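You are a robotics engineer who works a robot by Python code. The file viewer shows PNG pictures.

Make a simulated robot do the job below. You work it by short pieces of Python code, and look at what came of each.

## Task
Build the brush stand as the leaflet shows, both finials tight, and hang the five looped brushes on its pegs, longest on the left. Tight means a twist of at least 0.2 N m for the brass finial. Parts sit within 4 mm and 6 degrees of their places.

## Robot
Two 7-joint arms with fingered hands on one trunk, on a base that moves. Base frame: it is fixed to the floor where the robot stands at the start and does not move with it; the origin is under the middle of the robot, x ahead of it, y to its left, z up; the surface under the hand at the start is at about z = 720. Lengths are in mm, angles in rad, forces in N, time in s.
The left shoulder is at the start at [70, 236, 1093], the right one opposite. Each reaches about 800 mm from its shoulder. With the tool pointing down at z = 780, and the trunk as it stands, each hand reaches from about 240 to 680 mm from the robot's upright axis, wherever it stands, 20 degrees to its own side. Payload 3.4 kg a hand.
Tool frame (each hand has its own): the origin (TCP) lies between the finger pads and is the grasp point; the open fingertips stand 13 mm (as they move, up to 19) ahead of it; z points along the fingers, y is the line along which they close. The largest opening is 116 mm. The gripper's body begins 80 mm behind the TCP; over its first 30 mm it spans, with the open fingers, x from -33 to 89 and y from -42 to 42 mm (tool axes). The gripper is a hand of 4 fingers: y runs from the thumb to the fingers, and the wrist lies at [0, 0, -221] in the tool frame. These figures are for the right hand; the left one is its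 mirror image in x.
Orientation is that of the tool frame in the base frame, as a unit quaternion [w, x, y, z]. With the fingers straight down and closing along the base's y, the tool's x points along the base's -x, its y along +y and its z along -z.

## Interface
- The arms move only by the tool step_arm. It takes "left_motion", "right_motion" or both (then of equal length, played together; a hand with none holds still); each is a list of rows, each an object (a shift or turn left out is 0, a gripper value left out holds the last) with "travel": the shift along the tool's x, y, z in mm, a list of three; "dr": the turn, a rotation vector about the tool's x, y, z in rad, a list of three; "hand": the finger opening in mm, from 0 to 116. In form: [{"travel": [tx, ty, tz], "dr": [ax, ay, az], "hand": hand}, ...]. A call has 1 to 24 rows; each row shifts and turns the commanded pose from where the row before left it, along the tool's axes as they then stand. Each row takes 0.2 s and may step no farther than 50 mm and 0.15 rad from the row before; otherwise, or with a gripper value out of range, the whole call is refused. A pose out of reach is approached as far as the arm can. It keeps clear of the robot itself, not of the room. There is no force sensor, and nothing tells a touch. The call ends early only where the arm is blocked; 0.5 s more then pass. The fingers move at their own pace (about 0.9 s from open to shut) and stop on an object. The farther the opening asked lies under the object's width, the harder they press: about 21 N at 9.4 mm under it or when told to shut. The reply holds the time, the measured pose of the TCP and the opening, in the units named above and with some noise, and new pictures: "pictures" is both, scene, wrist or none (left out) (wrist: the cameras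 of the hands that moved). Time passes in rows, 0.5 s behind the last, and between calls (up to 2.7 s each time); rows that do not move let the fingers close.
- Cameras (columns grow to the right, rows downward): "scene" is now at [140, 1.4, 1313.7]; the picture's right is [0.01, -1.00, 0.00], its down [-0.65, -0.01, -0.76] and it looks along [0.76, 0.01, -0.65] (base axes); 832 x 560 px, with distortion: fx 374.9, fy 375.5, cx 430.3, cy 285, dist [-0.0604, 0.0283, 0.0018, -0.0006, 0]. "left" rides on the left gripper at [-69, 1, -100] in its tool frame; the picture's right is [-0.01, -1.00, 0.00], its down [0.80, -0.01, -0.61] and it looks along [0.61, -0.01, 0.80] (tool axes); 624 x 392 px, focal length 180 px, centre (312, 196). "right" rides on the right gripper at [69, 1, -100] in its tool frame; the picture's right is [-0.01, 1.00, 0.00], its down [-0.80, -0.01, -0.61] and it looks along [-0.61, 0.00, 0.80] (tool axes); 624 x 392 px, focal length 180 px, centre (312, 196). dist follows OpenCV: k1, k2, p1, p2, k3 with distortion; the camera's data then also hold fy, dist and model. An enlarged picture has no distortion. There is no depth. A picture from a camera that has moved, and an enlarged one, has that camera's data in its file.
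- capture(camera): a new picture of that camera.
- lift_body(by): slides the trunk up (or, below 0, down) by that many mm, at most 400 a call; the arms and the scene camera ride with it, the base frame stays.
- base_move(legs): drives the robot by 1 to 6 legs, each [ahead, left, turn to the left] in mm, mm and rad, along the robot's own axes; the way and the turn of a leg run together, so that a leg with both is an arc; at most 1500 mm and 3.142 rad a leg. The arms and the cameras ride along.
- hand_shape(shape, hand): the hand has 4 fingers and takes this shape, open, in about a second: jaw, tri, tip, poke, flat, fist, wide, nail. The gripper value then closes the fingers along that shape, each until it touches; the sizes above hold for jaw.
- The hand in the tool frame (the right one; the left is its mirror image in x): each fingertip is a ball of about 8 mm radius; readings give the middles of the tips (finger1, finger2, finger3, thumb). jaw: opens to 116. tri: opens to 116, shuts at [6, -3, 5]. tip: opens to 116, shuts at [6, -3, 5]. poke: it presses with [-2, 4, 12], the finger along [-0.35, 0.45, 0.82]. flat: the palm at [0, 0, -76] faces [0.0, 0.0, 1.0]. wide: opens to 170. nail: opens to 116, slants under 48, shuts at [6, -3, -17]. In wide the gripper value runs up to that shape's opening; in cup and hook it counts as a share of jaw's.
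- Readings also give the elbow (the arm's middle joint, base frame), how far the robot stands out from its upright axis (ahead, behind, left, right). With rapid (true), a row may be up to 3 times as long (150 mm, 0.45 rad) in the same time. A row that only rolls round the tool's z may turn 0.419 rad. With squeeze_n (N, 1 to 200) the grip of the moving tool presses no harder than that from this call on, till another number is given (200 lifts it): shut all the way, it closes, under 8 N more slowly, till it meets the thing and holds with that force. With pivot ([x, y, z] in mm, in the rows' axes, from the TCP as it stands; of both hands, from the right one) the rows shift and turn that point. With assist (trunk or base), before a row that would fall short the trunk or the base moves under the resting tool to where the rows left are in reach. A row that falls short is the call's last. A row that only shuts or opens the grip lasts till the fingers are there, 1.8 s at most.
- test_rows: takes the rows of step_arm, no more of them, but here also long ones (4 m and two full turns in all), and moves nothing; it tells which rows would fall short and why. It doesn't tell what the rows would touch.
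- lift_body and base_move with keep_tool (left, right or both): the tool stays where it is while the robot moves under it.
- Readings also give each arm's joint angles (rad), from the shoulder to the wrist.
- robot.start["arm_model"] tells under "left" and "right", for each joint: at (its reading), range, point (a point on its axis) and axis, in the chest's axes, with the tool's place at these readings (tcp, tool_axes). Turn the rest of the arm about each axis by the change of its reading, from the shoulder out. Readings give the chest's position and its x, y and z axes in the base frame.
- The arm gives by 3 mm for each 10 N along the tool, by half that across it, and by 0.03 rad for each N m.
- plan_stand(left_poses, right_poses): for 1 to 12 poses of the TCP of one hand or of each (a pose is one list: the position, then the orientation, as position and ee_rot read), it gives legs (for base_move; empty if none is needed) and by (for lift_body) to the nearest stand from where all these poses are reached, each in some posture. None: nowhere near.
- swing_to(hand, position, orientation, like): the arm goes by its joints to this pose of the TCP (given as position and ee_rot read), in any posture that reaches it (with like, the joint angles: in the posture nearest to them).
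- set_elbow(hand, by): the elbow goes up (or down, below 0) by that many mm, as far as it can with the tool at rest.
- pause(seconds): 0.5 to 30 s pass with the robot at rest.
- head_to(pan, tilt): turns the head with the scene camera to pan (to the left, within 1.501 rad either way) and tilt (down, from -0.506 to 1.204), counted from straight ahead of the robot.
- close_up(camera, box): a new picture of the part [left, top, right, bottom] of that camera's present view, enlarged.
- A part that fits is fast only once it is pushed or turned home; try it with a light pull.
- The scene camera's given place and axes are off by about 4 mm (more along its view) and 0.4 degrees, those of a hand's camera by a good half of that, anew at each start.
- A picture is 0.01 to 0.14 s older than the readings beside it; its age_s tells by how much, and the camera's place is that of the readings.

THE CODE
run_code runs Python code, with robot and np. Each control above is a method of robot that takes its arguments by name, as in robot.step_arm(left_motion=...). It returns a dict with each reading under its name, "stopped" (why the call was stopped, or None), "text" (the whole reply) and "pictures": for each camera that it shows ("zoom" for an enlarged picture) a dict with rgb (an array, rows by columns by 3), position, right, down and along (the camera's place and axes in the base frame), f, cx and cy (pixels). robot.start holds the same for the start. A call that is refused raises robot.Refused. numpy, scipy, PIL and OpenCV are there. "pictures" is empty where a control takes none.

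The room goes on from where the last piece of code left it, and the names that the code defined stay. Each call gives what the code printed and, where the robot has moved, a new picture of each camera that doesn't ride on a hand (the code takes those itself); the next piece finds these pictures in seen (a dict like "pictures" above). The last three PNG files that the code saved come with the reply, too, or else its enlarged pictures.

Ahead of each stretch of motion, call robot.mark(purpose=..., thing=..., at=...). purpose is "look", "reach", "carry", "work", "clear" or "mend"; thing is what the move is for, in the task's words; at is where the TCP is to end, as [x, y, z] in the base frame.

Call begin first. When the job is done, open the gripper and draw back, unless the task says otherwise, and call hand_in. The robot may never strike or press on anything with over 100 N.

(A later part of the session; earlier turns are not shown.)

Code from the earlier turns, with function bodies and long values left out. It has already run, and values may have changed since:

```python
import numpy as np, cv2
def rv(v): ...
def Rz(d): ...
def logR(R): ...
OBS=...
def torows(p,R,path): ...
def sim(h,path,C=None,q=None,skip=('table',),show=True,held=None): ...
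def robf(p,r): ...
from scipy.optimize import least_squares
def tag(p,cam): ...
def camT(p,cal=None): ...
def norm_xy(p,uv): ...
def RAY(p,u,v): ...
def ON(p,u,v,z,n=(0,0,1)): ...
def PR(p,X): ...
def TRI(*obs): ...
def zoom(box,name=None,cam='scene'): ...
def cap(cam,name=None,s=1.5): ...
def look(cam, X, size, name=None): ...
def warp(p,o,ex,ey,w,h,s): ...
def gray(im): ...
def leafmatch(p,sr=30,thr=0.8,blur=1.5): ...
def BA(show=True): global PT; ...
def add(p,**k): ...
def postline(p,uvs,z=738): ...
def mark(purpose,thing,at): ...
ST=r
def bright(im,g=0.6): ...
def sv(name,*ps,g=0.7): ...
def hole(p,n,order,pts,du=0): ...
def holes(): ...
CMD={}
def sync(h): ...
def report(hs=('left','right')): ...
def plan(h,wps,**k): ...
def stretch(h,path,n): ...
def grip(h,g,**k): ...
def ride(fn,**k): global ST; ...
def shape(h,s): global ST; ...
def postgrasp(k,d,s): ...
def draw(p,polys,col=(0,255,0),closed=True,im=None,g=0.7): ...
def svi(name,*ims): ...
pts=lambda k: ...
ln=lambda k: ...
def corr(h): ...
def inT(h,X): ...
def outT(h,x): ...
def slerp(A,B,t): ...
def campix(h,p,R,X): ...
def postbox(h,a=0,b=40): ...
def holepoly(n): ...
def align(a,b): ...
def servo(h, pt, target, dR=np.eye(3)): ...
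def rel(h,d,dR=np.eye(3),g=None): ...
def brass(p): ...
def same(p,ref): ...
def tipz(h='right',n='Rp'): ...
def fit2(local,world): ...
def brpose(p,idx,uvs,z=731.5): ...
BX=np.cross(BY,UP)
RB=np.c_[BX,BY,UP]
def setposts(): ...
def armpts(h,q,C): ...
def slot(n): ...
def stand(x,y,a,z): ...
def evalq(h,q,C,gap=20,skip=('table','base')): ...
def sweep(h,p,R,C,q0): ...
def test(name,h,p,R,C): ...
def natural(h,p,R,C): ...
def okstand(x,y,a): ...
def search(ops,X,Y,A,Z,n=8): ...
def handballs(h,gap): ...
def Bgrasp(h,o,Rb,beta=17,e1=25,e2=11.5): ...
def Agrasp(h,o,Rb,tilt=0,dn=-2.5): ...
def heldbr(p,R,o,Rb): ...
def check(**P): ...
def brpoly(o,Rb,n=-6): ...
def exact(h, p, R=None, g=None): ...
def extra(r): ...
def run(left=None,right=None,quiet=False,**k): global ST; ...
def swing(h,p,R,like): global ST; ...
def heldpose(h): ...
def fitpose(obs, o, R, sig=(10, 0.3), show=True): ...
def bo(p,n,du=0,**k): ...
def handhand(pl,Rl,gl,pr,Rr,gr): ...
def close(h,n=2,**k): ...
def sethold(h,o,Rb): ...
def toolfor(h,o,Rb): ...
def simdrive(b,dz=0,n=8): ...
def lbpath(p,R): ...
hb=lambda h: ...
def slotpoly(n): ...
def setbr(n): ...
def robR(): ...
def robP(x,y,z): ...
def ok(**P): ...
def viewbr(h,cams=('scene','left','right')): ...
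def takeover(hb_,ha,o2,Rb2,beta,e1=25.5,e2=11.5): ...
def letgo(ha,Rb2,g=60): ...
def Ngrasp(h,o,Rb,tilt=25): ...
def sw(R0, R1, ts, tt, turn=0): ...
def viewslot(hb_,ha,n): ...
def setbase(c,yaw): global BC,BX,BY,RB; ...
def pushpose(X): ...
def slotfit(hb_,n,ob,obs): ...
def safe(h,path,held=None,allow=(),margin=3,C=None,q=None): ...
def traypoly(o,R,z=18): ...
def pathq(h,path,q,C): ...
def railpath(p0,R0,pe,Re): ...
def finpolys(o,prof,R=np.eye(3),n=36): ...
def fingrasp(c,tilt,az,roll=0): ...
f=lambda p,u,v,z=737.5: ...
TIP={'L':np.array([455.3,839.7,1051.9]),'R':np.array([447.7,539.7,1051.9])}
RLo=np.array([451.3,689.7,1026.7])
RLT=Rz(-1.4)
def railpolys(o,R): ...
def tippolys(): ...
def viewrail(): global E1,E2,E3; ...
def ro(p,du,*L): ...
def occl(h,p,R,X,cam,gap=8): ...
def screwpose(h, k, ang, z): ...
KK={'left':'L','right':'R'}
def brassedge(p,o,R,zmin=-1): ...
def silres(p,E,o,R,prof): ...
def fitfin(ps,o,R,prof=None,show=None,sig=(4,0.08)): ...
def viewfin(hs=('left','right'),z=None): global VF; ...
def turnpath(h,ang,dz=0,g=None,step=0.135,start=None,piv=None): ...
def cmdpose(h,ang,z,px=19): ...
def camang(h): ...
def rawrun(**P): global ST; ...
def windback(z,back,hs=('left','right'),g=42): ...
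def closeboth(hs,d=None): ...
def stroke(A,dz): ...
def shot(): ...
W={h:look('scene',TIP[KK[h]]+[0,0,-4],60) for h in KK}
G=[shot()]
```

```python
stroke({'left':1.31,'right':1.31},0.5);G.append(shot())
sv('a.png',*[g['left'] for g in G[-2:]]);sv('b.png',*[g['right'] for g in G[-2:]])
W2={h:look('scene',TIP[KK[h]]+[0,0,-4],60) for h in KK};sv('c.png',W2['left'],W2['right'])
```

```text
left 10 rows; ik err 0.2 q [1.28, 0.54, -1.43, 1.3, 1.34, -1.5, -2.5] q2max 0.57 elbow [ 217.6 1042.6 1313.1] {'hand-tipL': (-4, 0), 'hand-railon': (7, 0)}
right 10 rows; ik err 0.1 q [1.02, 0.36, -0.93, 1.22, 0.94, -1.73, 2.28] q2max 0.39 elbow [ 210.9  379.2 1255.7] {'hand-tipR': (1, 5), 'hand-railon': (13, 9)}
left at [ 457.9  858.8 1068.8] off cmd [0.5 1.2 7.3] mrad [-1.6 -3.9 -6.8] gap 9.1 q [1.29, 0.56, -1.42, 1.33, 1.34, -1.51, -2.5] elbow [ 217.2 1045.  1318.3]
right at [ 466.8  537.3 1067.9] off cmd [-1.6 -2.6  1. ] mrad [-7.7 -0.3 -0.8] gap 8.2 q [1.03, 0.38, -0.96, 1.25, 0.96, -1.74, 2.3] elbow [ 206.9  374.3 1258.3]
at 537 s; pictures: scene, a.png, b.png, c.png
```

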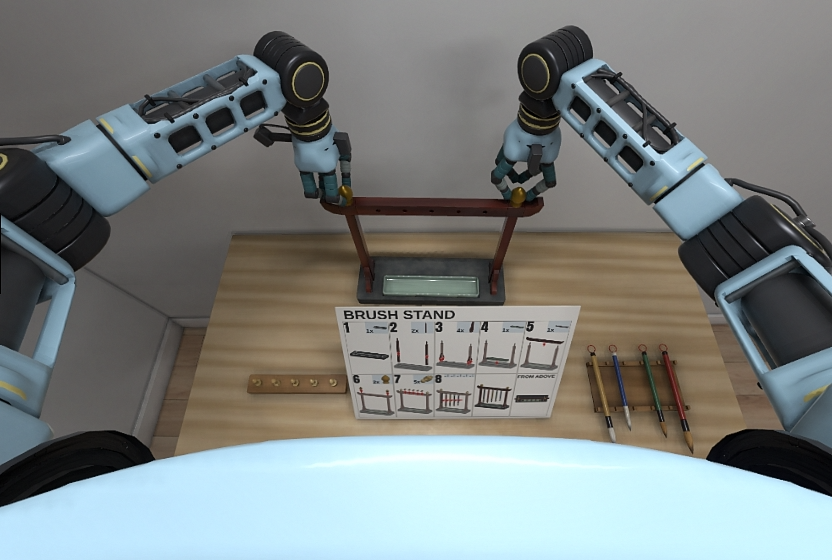

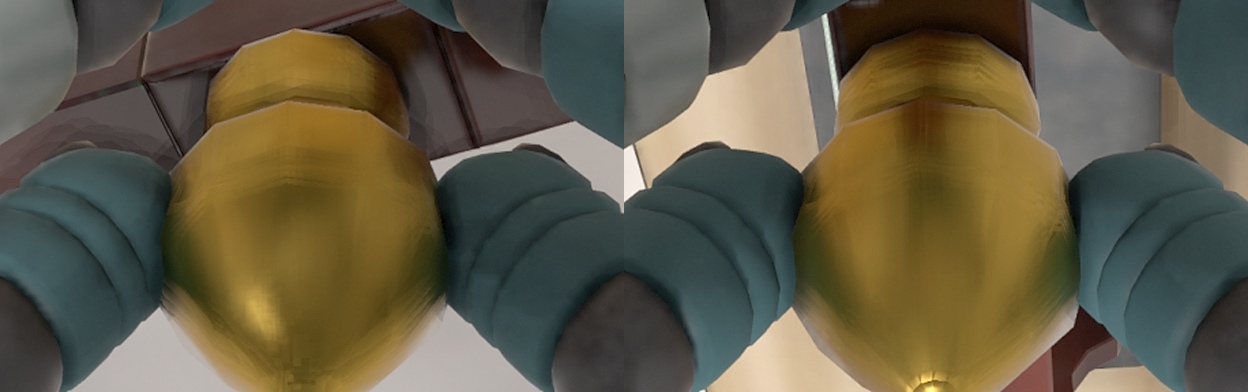

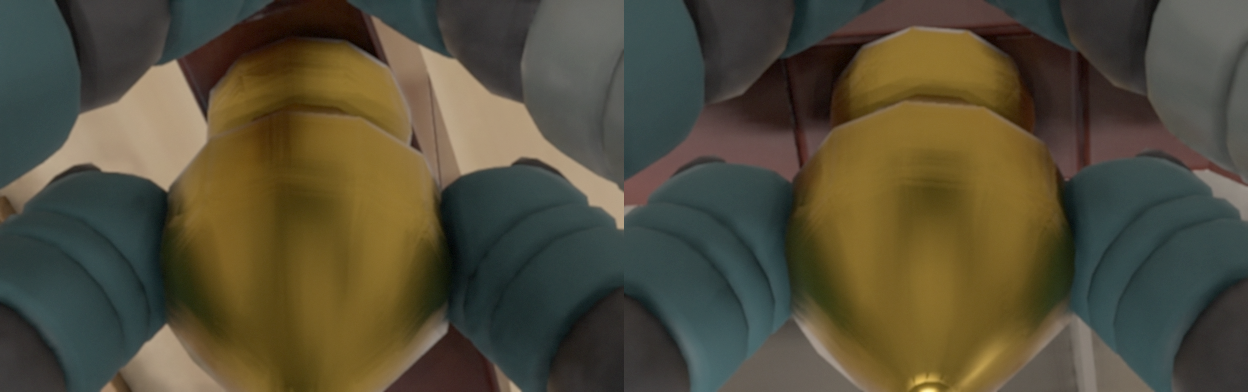

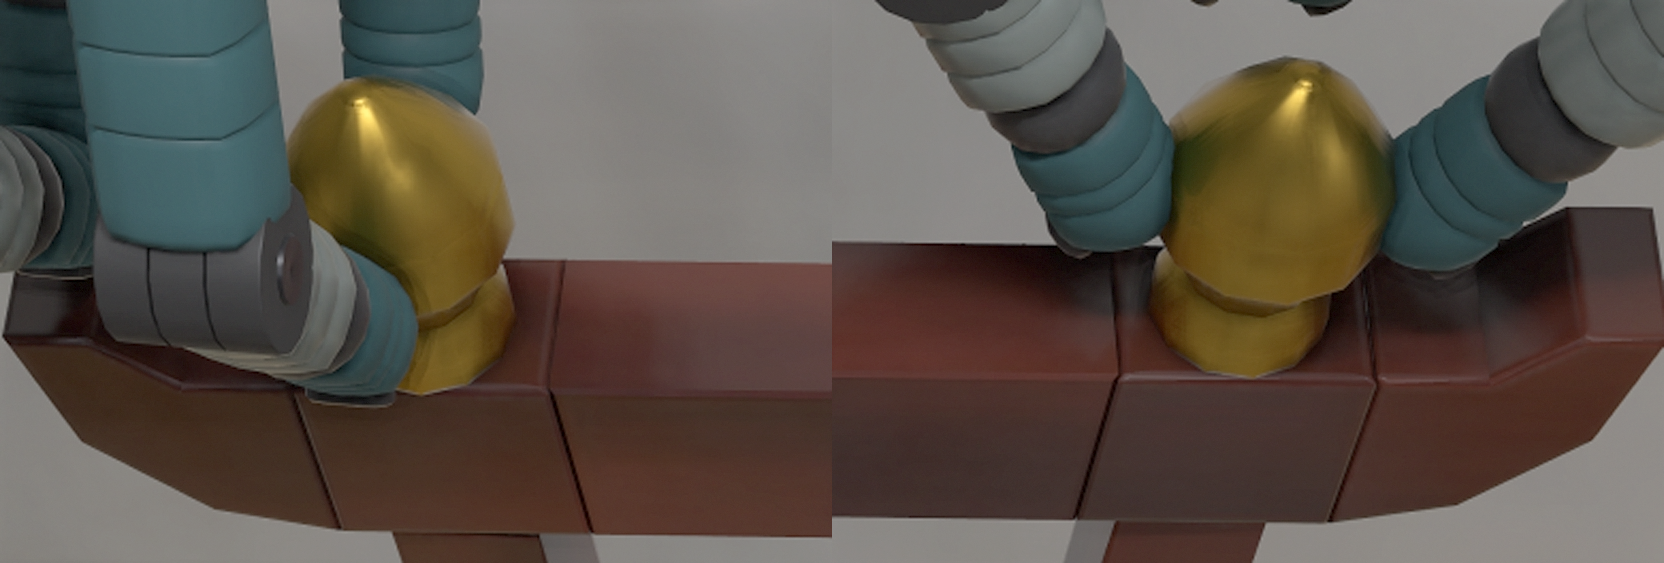

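```python
print(ST['text'])
r=robot.capture(camera='left');print(r.keys());print(r['text'][:600])
sv('a.png',cap('left'),cap('right'))
```

```text
time: 535.4
left_position: [1373.9, 41.3, 1068.8]
left_ee_rot: [0.0, -0.166, 0.986, -0.001]
left_finger_gap: 9.1
left_shape: jaw
left_fingertips: [[-19.6, 5.3, 2.7], [19.6, 19.0, 3.7], [19.8, -17.4, 3.7], [-19.3, -3.1, 1.8]]
left_joint angles: [1.292, 0.559, -1.421, 1.332, 1.337, -1.508, -2.496]
left_elbow: [1437.2, 339.0, 1318.3]
right_position: [1088.2, -106.2, 1067.9]
right_ee_rot: [0.001, 0.825, -0.565, -0.001]
right_finger_gap: 8.2
right_shape: jaw
right_fingertips: [[18.9, 5.7, 3.4], [-18.8, 18.3, 3.4], [-19.9, -18.1, 4.1], [19.9, -5.8, 2.8]]
right_joint angles: [1.026, 0.384, -0.956, 1.246, 0.96, -1.737, 2.304]
right_elbow: [828.5, 57.1, 1258.3]
left joints allow a turn about the tool's z of: [0.524, -5.585]
right joints allow a turn about the tool's z of: [1.222, -5.411]
trunk travel left (down, up): [-887.0, 53.0]
robot x, y, heading: [985.0, 466.0, -1.121]
stands out: [658.0, 263.0, 427.0, 394.0]
chest position: [985.8, 461.1, 1380.4]
chest axes: [[0.4343, -0.9007, -0.004], [0.9008, 0.4343, -0.0003], [0.002, -0.0035, 1.0]]
head pan, tilt: [0.002, 1.101]
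dict_keys(['stopped', 'text', 'taken', 'pictures'])
taken
at 539 s; pictures: a.png
```

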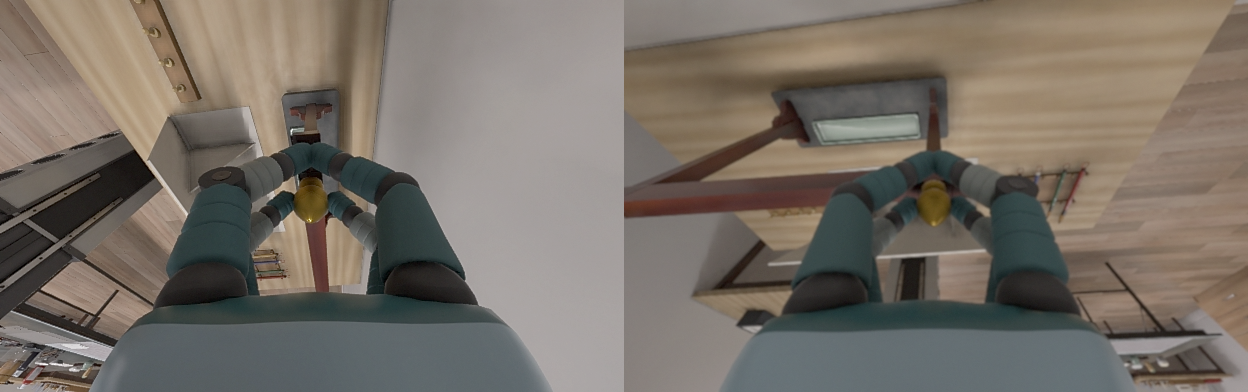

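```python
def spring(a,b,show=None):
    ga,gb=[cv2.GaussianBlur(cv2.cvtColor(p['rgb'],cv2.COLOR_RGB2GRAY),(0,0),0.8) for p in(a,b)]
    m=np.full(ga.shape,255,np.uint8);m[120:,140:490]=0;m[280:,70:560]=0;m[:10]=0;m[-10:]=0;m[:,:10]=0;m[:,-10:]=0
    p0=cv2.goodFeaturesToTrack(ga,400,0.005,7,mask=m,blockSize=7);p1,st,er=cv2.calcOpticalFlowPyrLK(ga,gb,p0,None,winSize=(21,21),maxLevel=2)
    p0=p0[st[:,0]==1,0];p1=p1[st[:,0]==1,0];X=[]
    for u,v in p0:
        c,d=RAY(a,u,v);x=c+d*(719.5-c[2])/min(d[2],-0.05)
        if not(0<x[0] and 0<x[1]<1245): x=c+d*(0-c[2])/min(d[2],-0.3)
        if x[0]>612: x=c+d*(612-c[0])/d[0]
        X.append(x)
    X=np.array(X);c=camT(a)[0];q0=PR(a,X)
    f=lambda x:(PR(a,(X-c-x[:3])@rv(x[3:]/1e3)+c)-q0-(p1-p0)).ravel()/0.15
    s=least_squares(lambda x:np.r_[f(x),x[:3]/2],np.zeros(6),loss='cauchy');J=s.jac;sd=np.sqrt(np.diag(np.linalg.inv(J.T@J)))
    print('n',len(X),'shift',s.x[:3],'rot mrad',s.x[3:],'+-',sd[5].round(2),'=> N m',round(-s.x[5]/30,2));return s.x
def letgo_measure(hs=('left','right')):
    a={h:cap(h) for h in hs};run(**{h:[(*CMD[h],42)] for h in hs},quiet=True);b={h:cap(h) for h in hs}
    for h in hs: print(h,end=' ');spring(a[h],b[h])
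letgo_measure()
OFFP={'left':np.array([0.1,1.5,7.2]),'right':np.array([-1.3,-2.2,1.0])}
windback(1040.5,{'left':4.6,'right':4.6})
W3={h:look('scene',TIP[KK[h]]+[0,0,-4],60) for h in KK};sv('c.png',W3['left'],W3['right'])
```

```text
left n 134 shift [ 0.4 -0.6  0.6] rot mrad [-0.6  0.2 -0.7] +- 0.09 => N m 0.02
right n 189 shift [0.3 0.1 0.1] rot mrad [ 0.7  2.3 -0.3] +- 0.14 => N m 0.01
left at [ 474.3  834.2 1068.2] off cmd [0.6 0.2 7.9] mrad [-2.7  1.6 -9.8] gap 38.6 q [1.12, 0.38, -1.1, 1.19, 1.08, -1.66, 2.02] elbow [ 217.1 1007.8 1275.2]
right at [ 444.4  521.4 1069.4] off cmd [-1.  -1.9  2.9] mrad [-7.5 -2.3 -3.6] gap 39.6 q [1.25, 0.59, -1.37, 1.41, 1.3, -1.54, -2.15] elbow [ 207.7  322.2 1307.2]
at 547 s; pictures: scene, c.png
```

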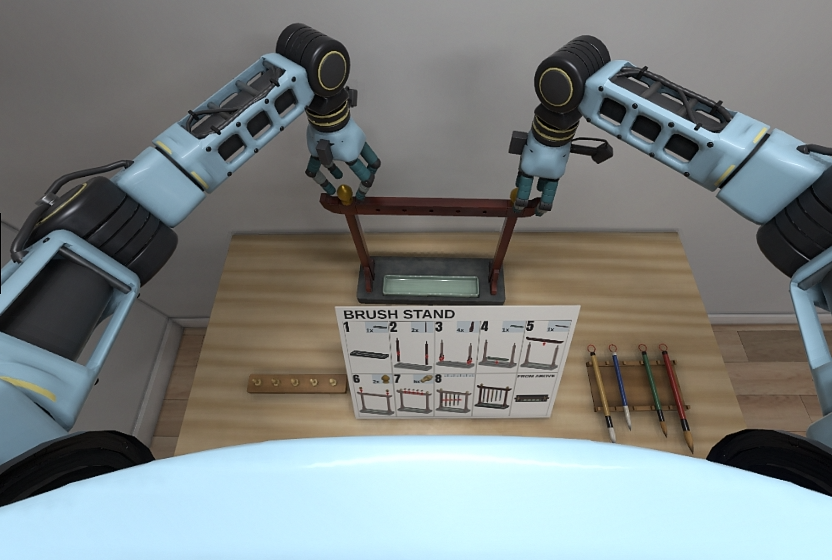

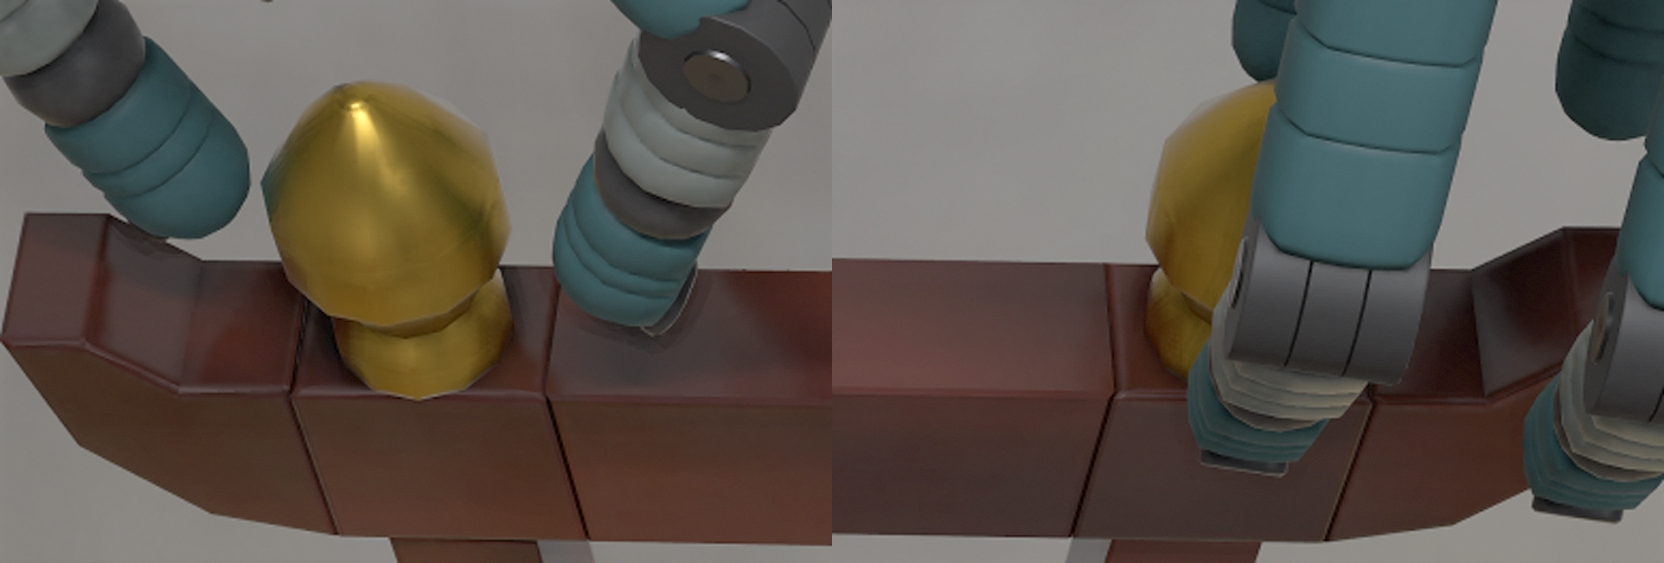

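```python
closeboth(('left','right'),{'left':np.array([0,0,-0.3]),'right':np.array([0,0,-1.0])})
G=[shot()]
stroke({'left':1.31,'right':1.31},0.3);G.append(shot())
sv('a.png',*[g['left'] for g in G[-2:]]);sv('b.png',*[g['right'] for g in G[-2:]])
```

```text
left 10 rows; ik err 0.2 q [1.16, 0.41, -1.24, 1.25, 1.17, -1.6, 0.81] q2max 0.41 elbow [ 220.4 1011.9 1284.3] {'hand-postL': (33, 5), 'hand-tipL': (-5, 5), 'hand-railon': (6, 9)}
right 10 rows; ik err 0.1 q [1.17, 0.56, -1.29, 1.45, 1.23, -1.59, -0.8] q2max 0.59 elbow [ 206.6  332.3 1291. ] {'hand-tipR': (0, 0), 'hand-railon': (11, 0)}
left at [ 455.7  821.6 1066.6] off cmd [-0.2  2.5  6.6] mrad [-3.8 -5.5 -6.2] gap 6.4 q [1.17, 0.44, -1.23, 1.3, 1.17, -1.61, 0.83] elbow [ 215.9 1018.6 1282.7]
right at [ 429.2  539.  1066.6] off cmd [-0.9 -1.5  1.1] mrad [-8.3 -3.2 -4.4] gap 8.3 q [1.17, 0.57, -1.28, 1.48, 1.22, -1.6, -0.78] elbow [ 205.8  331.5 1289.8]
at 558 s; pictures: scene, a.png, b.png
```

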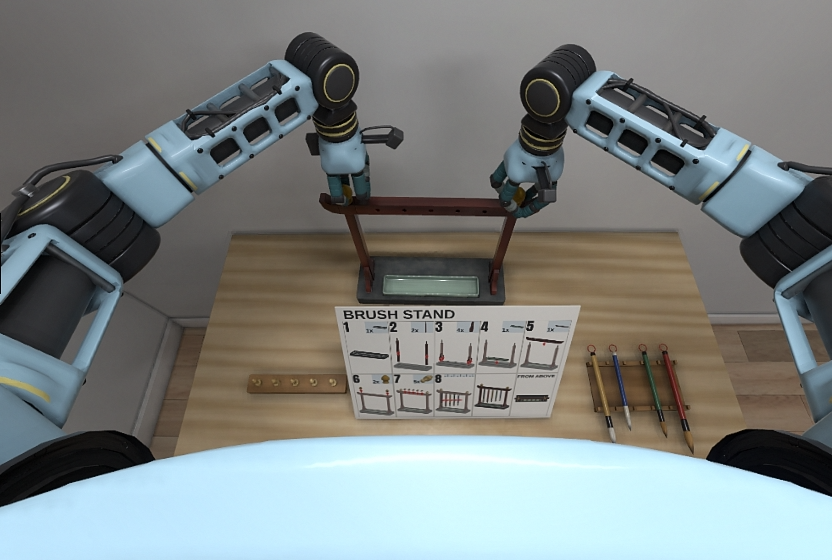

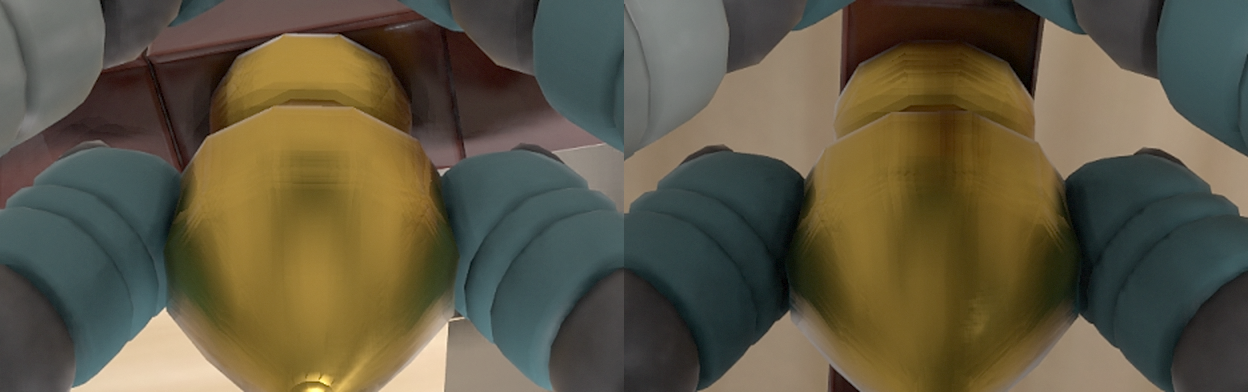

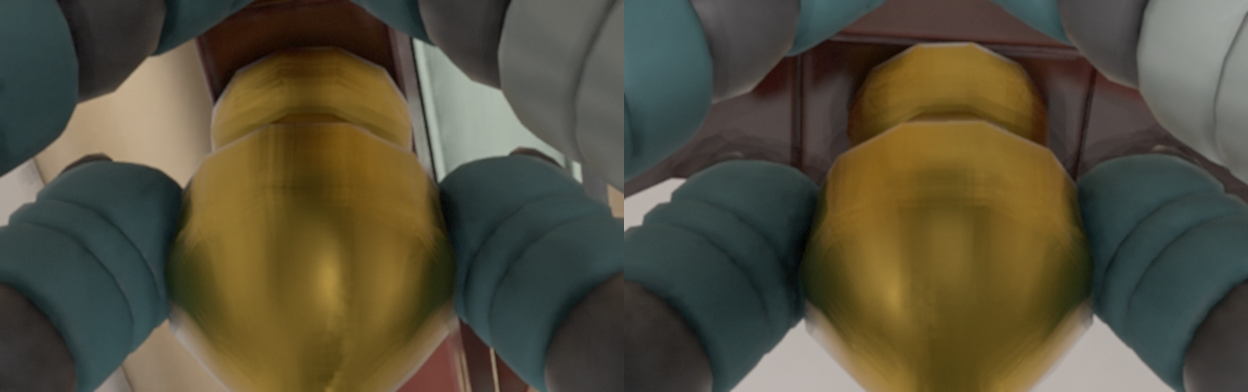

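```python
stroke({'left':1.83,'right':1.83},0.6);G.append(shot())
sv('a.png',*[g['left'] for g in G[-2:]]);sv('b.png',*[g['right'] for g in G[-2:]])
```

```text
left 14 rows; ik err 0.2 q [1.23, 0.55, -1.38, 1.4, 1.28, -1.53, -0.96] q2max 0.55 elbow [ 211.9 1046.5 1301.4] {'hand-postL': (33, 0), 'hand-tipL': (-6, 6), 'hand-railon': (6, 13)}
right 14 rows; ik err 0.2 q [1.09, 0.41, -1.12, 1.29, 1.08, -1.67, 0.94] q2max 0.55 elbow [ 214.6  369.9 1270.2] {'hand-tipR': (0, 9), 'hand-railon': (11, 0)}
left at [ 435.9  847.4 1066.9] off cmd [-0.7  5.1  7.1] mrad [ -2.9  -7.3 -17.1] gap 0.0 q [1.22, 0.57, -1.35, 1.45, 1.27, -1.55, -0.96] elbow [ 207.2 1052.4 1305.2]
right at [ 452.2  565.1 1066. ] off cmd [-0.4  4.6  0.6] mrad [ 0.7 -2.9  1.1] gap 6.8 q [1.09, 0.42, -1.13, 1.31, 1.09, -1.66, 0.96] elbow [ 215.9  367.6 1274.9]
at 563 s; pictures: scene, a.png, b.png
```

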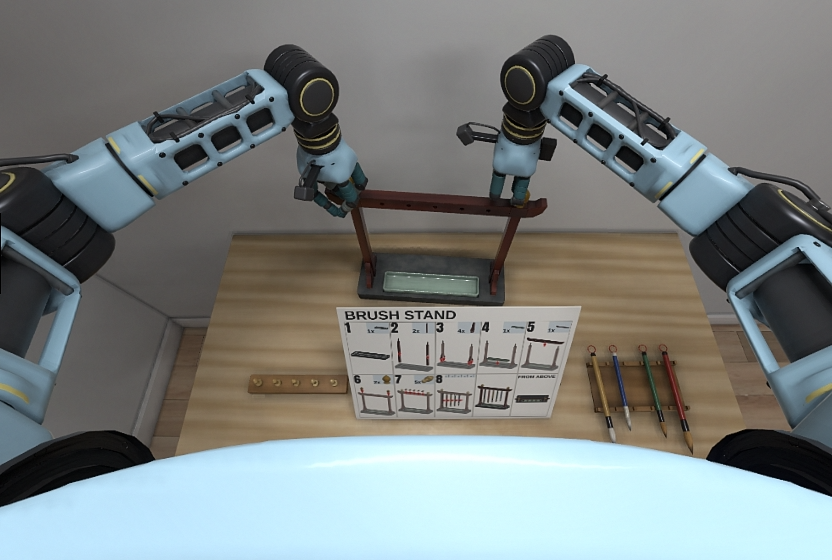

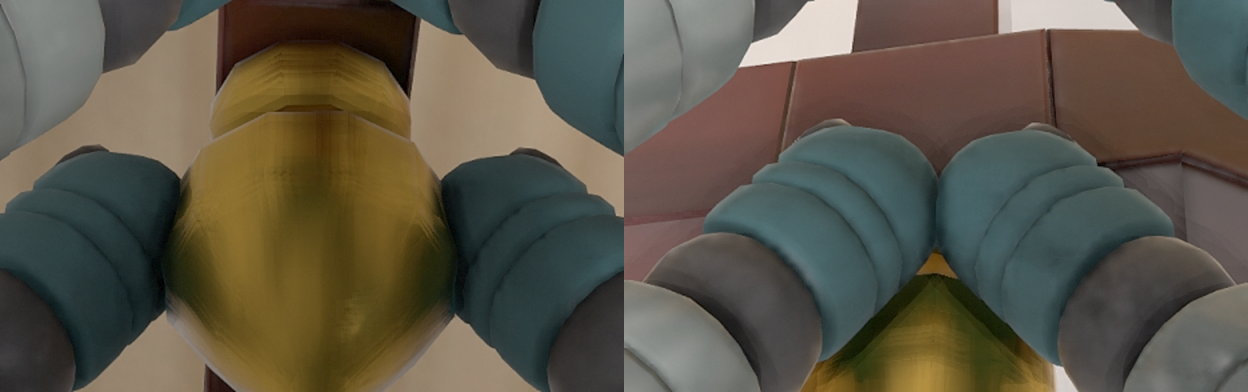

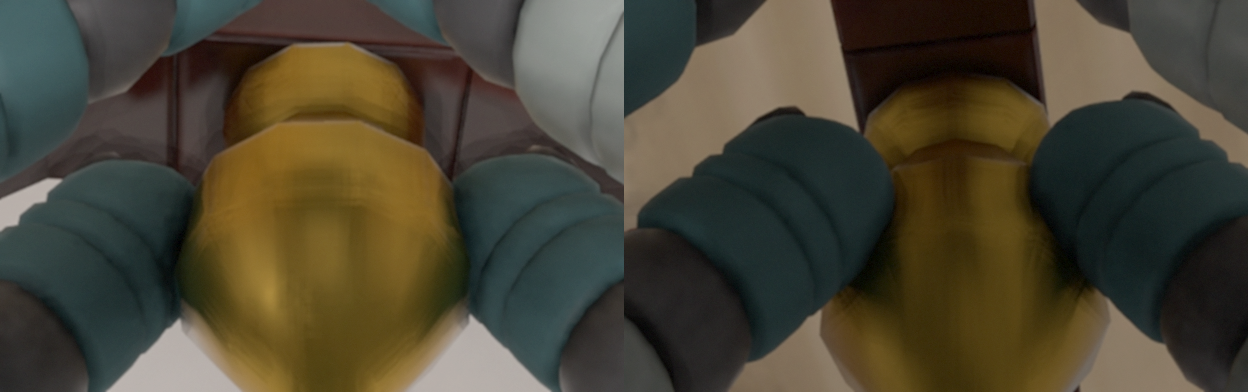

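```python
S1=look('scene',[450,690,800],520);S2=look('scene',[450,690,1030],480)
def basepoly(z=749.5): return [np.array([BC*[1,1,0]+RB@[x,y,z] for x,y in[(-59,-179),(59,-179),(59,179),(-59,179)]])]
svi('a.png',draw(S1,basepoly()+basepoly(719.5)));svi('b.png',draw(S2,railpolys(RLo,RLT)));sv('c.png',cap('left'),cap('right'))
print(ST['left_fingertips'],ST['right_fingertips'])
```

```text
[[-18.0, 7.4, 5.6], [18.9, 11.1, 4.5], [19.2, -5.2, 4.6], [-19.1, -6.2, 5.9]] [[19.0, 4.3, 3.7], [-19.9, 17.4, 4.1], [-18.7, -11.8, 2.6], [18.9, -5.1, 3.3]]
at 566 s; pictures: a.png, b.png, c.png
```

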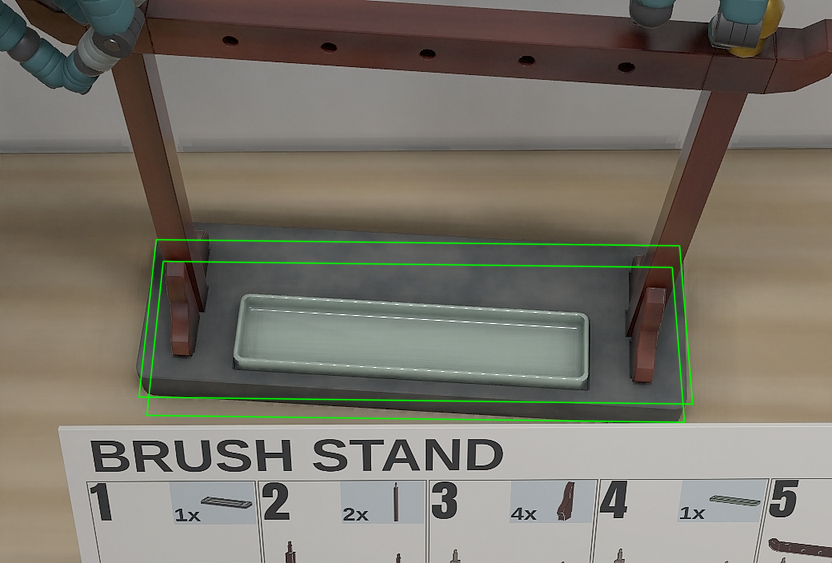

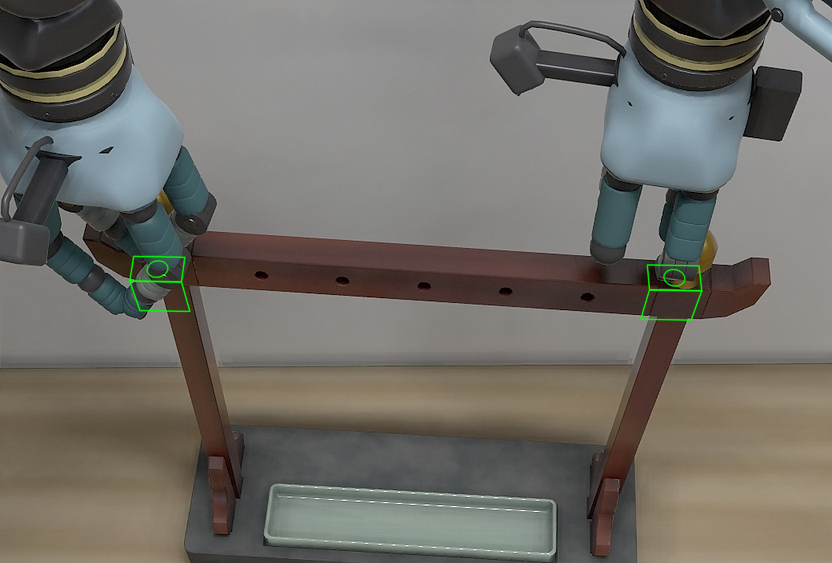

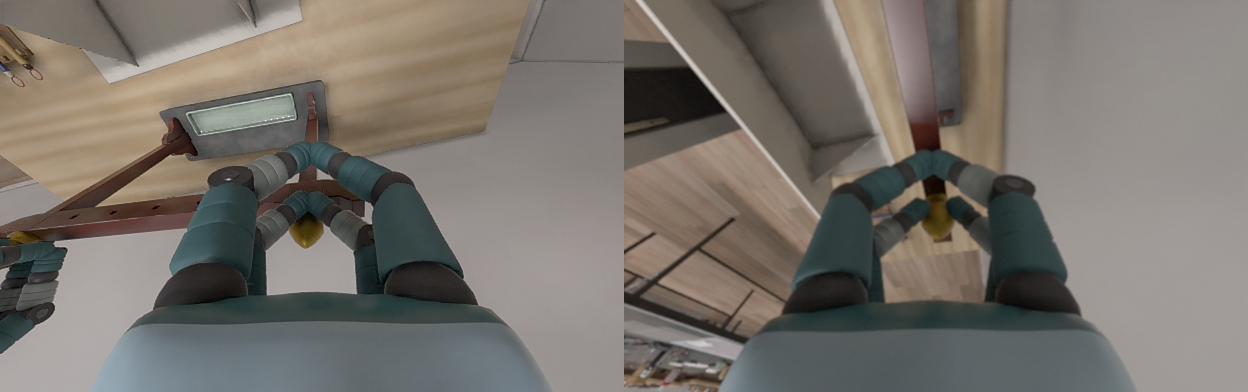

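```python
Z1=look('scene',[430,830,745],170);Z2=look('scene',[420,545,745],170);Z3=look('left',[440,760,745],330)
sv('a.png',Z1,Z2,g=0.55);sv('b.png',Z3,g=0.55)
obs=[(S2,[-9.5,y,277.2],uv) for y,uv in zip((96,48,0,-48,-96),[(261,275),(342,280.5),(424,286),(505.5,291.5),(587,297)])]
obs+=[(S1,[x,y,0],uv) for (x,y),uv in zip([(-24.4-26,117.3),(-24.4-26,-115.3)],[(233,368),(589,390)])]
obs+=[(S1,[-9.5,y,277.2],uv) for y,uv in zip((96,48,0,-48,-96),[(230,41),(329,47),(427.5,54),(526.5,60.5),(626,67)])]
o5,R5=fitpose(obs,np.array([451,689.5,749.5]),Rz(-1.4),sig=(20,0.1));print(o5,np.degrees(logR(R5)))
for x in(-59,59):
    for y in(-179,179): print(x,y,o5+R5@[x,y,-30])
```

```text
shift [ 4.  -0.7  3.3] turn deg [ 1.   1.  -2.6] errs [0.4 0.3 0.1 0.2 0.2 1.5 0.6 0.1 0.3 0.1 0.1 0.2]
[455.  688.7 752.8] [ 1.  1. -4.]
-59 -179 [383.  514.8 720.9]
-59 179 [408.2 871.9 726.8]
59 -179 [500.7 506.5 718.8]
59 179 [525.9 863.6 724.7]
at 569 s; pictures: a.png, b.png
```

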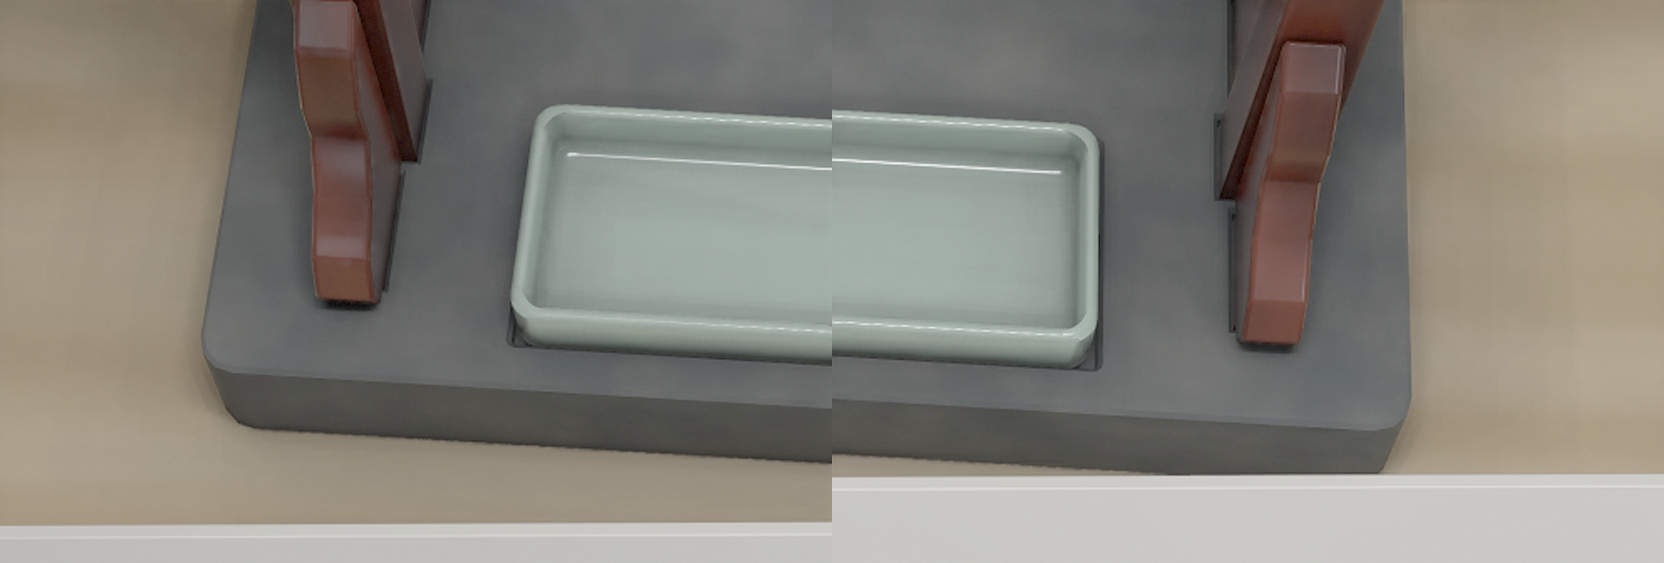

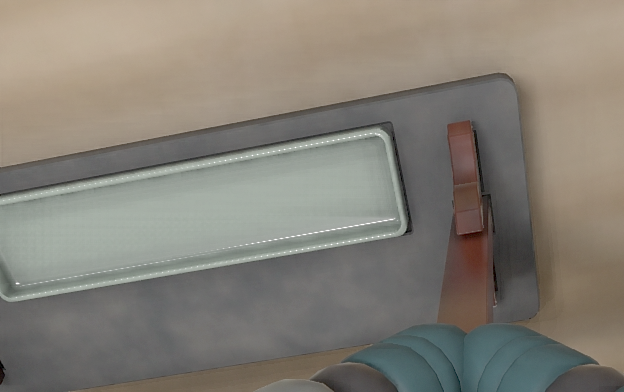

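```python
mark('mend','let the tipped stand down flat and free the finials',CMD['left'][0]+[-7,9,-3])
dl=np.array([-7,9.5,-3.5]);dr=np.array([-3,12,0])
run(left=[rel('left',dl*t) for t in np.linspace(0.1,1,10)],right=[rel('right',dr*t) for t in np.linspace(0.1,1,10)])
S1=look('scene',[450,690,800],520);S2=look('scene',[450,690,1030],480)
svi('a.png',draw(S1,basepoly()+basepoly(719.5)));svi('b.png',draw(S2,railpolys(RLo,RLT)));sv('c.png',look('left',outT('left',[25,0,7]),100),look('right',outT('right',[-25,0,7]),100))
```

```text
left at [ 428.   854.6 1063. ] off cmd [-1.6  2.8  6.7] mrad [-3.7 -5.5 -9.9] gap 0.0 q [1.2, 0.62, -1.35, 1.49, 1.27, -1.54, -0.96] elbow [ 201.2 1060.7 1301.1]
right at [ 449.4  572.  1067.3] off cmd [-0.2 -0.5  1.9] mrad [-5.6 -2.9 -5.1] gap 0.0 q [1.1, 0.4, -1.13, 1.32, 1.08, -1.67, 0.99] elbow [ 214.5  371.8 1276.3]
at 572 s; pictures: scene, a.png, b.png, c.png
```

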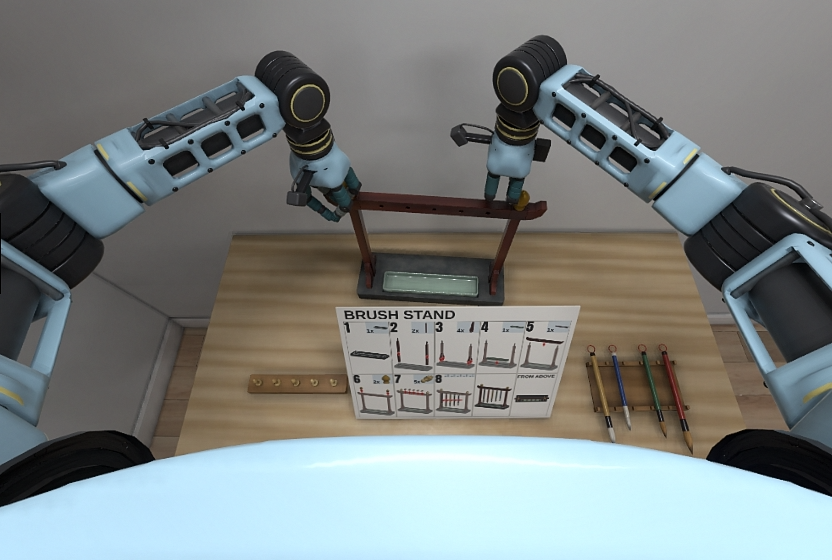

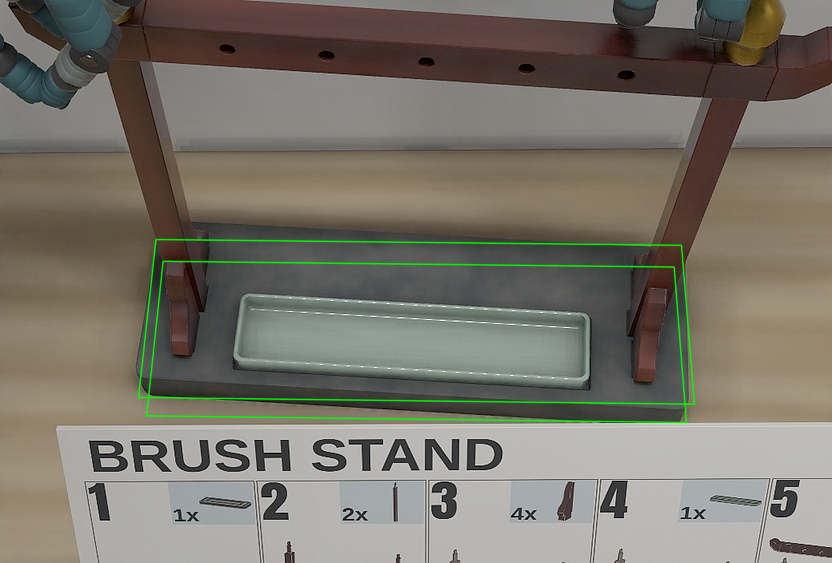

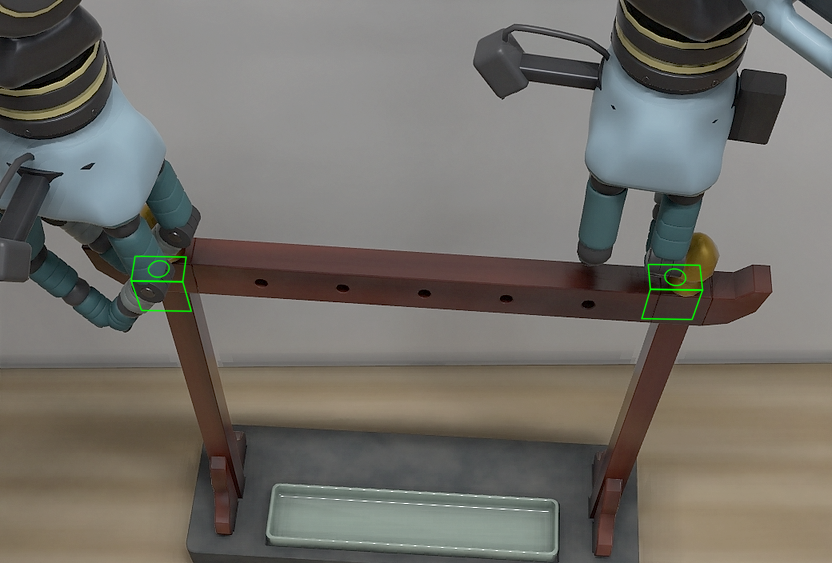

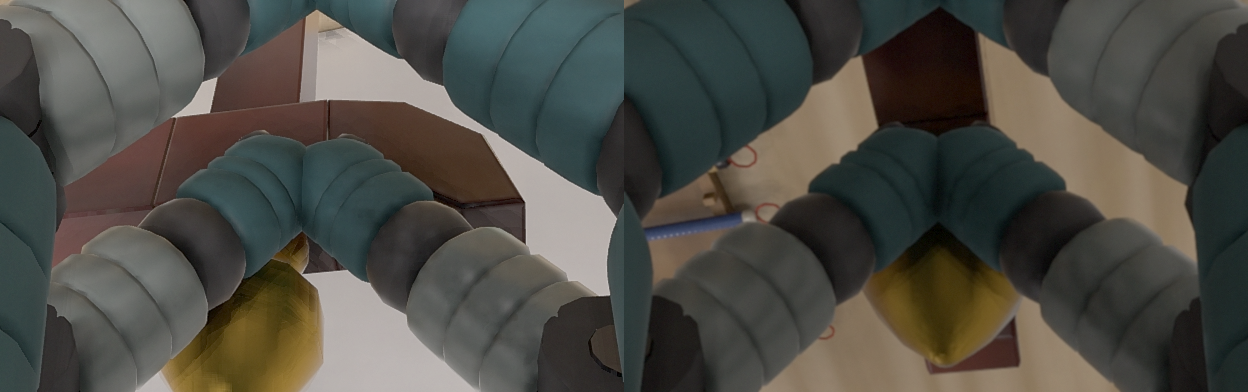

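```python
hs=[ON(S2,u,v,1026.7) for u,v in[(261,282.5),(342.5,288),(424.5,293),(506.5,298.5),(588.5,304)]];print(np.array(hs))
Z1=look('scene',[430,830,745],170);Z2=look('scene',[420,545,745],170);Z3=look('left',[440,830,745],200);Z4=look('left',[440,560,745],260)
sv('a.png',Z1,Z2,g=0.55);sv('b.png',Z3,Z4,g=0.55);sv('c.png',cap('left'),cap('right'))
```

```text
[[ 455.6  781.6 1026.7]
 [ 451.3  733.1 1026.7]
 [ 447.4  684.6 1026.7]
 [ 443.2  636.4 1026.7]
 [ 439.   588.4 1026.7]]
at 572 s; pictures: a.png, b.png, c.png
```

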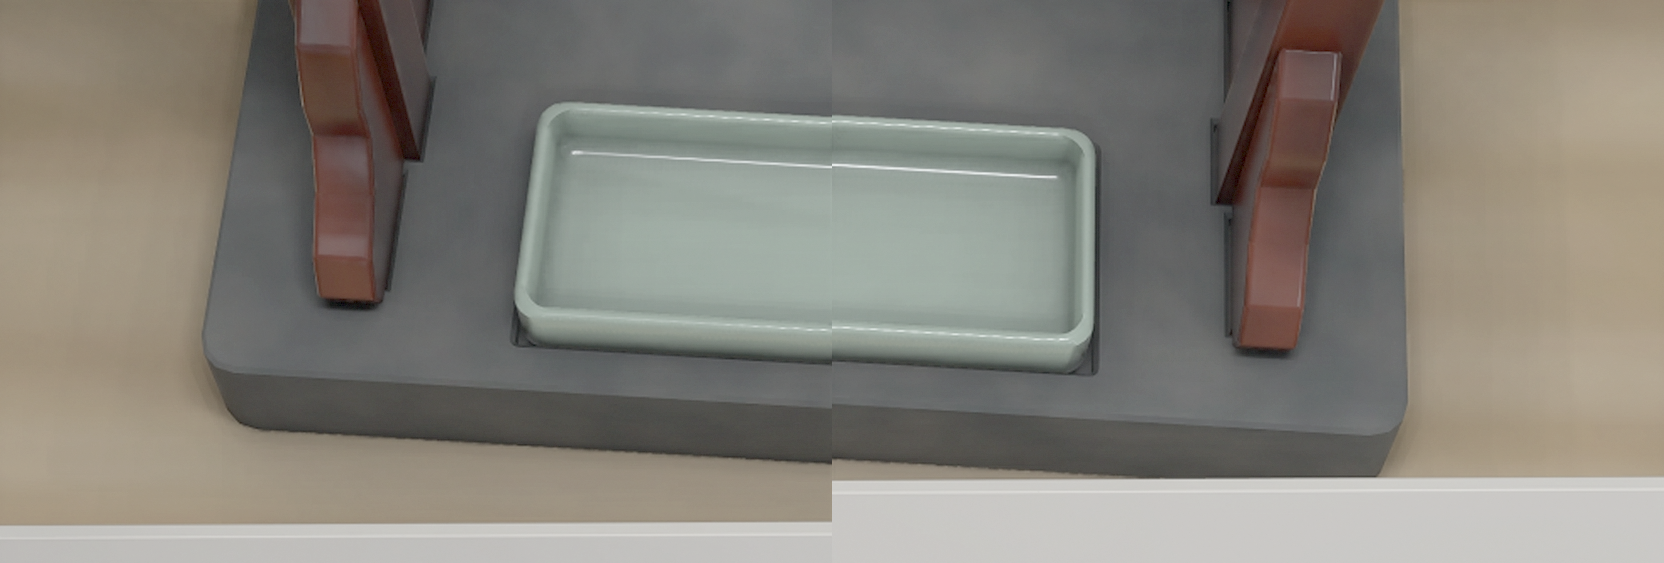

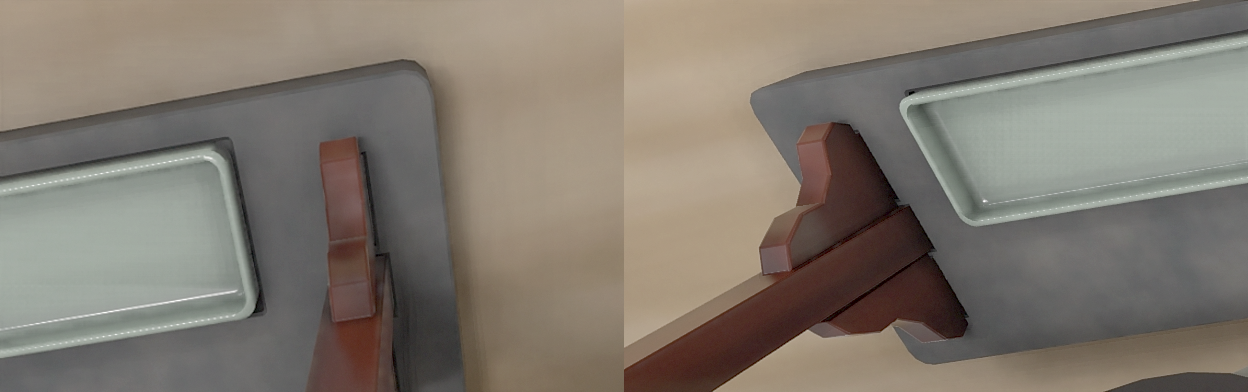

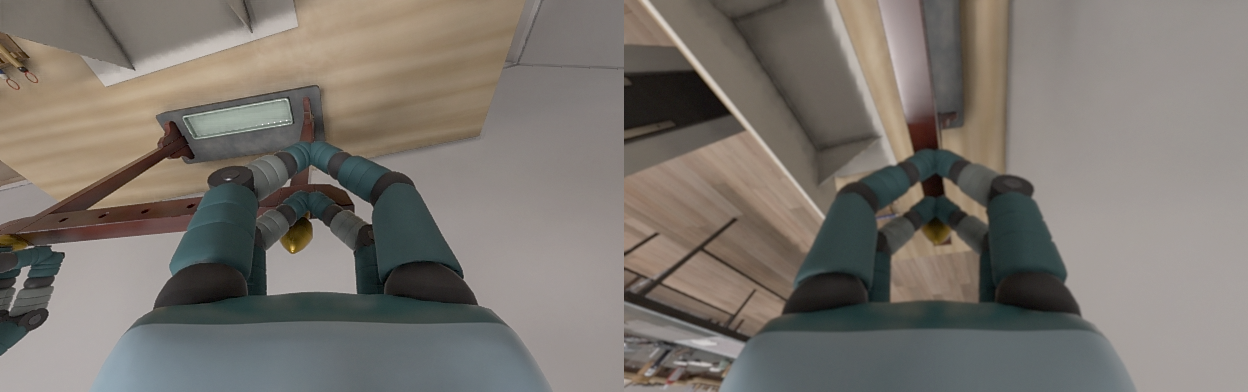

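```python
print('FL',TRI((Z1,510,345),(Z3,229,137)),ON(Z1,510,345,749.5),ON(Z3,229,137,749.5))
print('FR',TRI((Z2,1098-832,376),(Z4,906-624,90)),ON(Z2,1098-832,376,749.5),ON(Z4,906-624,90,749.5))
print('BL',ON(Z3,266,313,749.5))
print('bottom edge',[ON(Z1,u,v,719.5) for u,v in[(260,430),(800,461)]],[ON(Z2,u-832,v,719.5) for u,v in[(850,455),(1180,475)]])
print('top edge',[ON(Z1,u,v,749.5) for u,v in[(240,373),(800,406)]],[ON(Z2,u-832,v,749.5) for u,v in[(850,402),(1370,436)]])
print('ends',ON(Z1,205,320,749.5),ON(Z2,1407-832,380,749.5))
print('post sockets',ON(Z1,420,160,749.5),ON(Z2,1211-832,204,749.5))
```

```text
FL (array([416.7, 809.7, 744.7]), array([1.1, 1.1])) [413.7 809.7 749.5] [416.8 809.5 749.5]
FR (array([399.9, 576.1, 746.4]), array([0.9, 0.9])) [397.7 577.  749.5] [400.3 577.6 749.5]
BL [469.9 806.  749.5]
bottom edge [array([408.4, 865.2, 719.5]), array([400.9, 752.3, 719.5])] [array([393.3, 625.8, 719.5]), array([388.5, 557.1, 719.5])]
top edge [array([407.6, 864.1, 749.5]), array([399.8, 750.5, 749.5])] [array([392.1, 627.8, 749.5]), array([384.2, 522.8, 749.5])]
ends [419.5 872.2 749.5] [396.6 514.2 749.5]
post sockets [456.1 830.7 749.5] [436.8 551.2 749.5]
at 572 s; pictures: none, as the robot has not moved
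```

```python
setbase([457,689.6],-3.9);OBS['trayin']=(BC-BX*24.7+[0,0,4],RB,[25,115,9])
TIP={'L':np.array([469.6,833.5,1051.9]),'R':np.array([444.0,534.5,1051.9])}
OBS['railon']=(np.array([456.8,684,1026.7]),Rz(-4.9),[9,197,14])
for k in'LR': OBS['tip'+k]=([*TIP[k][:2],1032],RB,[5,5,20])
OFFP={'left':np.array([-0.8,2.2,7.0]),'right':np.array([-0.7,-1.2,1.6])}
P={}
for h in KK:
    a=camang(h);pe,Re=cmdpose(h,a,1040.0);p0,R0=CMD[h];print(h,a,pe-p0)
    P[h]=[(p0,R0,44),(p0*0.5+pe*0.5+[0,0,1],Re,44),(pe,Re,40)]
    safe(h,P[h],allow=('hand-tip',))
mark('mend','regrip both finials to stand the frame upright',P['left'][-1][0]);run(**P)
viewfin(z=1040.5)
```

```text
left 167.02608635434567 [ 22.3 -16.2   3.7]
left 3 rows; ik err 0.2 q [1.22, 0.48, -1.35, 1.3, 1.26, -1.54, -1.0] q2max 0.59 elbow [ 219.  1030.5 1300.5] {'hand-tipL': (12, 2), 'hand-railon': (5, 1)}
right 79.09881507486878 [ -1.3 -18.2  -0. ]
right 3 rows; ik err 0.1 q [1.08, 0.44, -1.12, 1.32, 1.09, -1.66, 0.95] q2max 0.44 elbow [ 211.1  362.7 1271.7] {'hand-tipR': (15, 2), 'hand-railon': (16, 2)}
left at [ 451.3  837.4 1066.3] off cmd [-0.6  1.8  6.3] mrad [-3.7 -5.5 -9.9] gap 39.4 q [1.23, 0.51, -1.34, 1.34, 1.26, -1.55, -1.0] elbow [ 214.7 1034.  1304.7]
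right at [ 448.1  552.9 1069. ] off cmd [-0.2 -1.5  3.6] mrad [-5.6 -2.9 -7.1] gap 40.2 q [1.08, 0.45, -1.12, 1.35, 1.09, -1.67, 0.97] elbow [ 207.5  357.9 1268.6]
left foot-tip by hand [ -0.9   0.6 -12.7]
right foot-tip by hand [ -2.2  -2.7 -10.1]
at 575 s; pictures: scene, left.png, right.png
```

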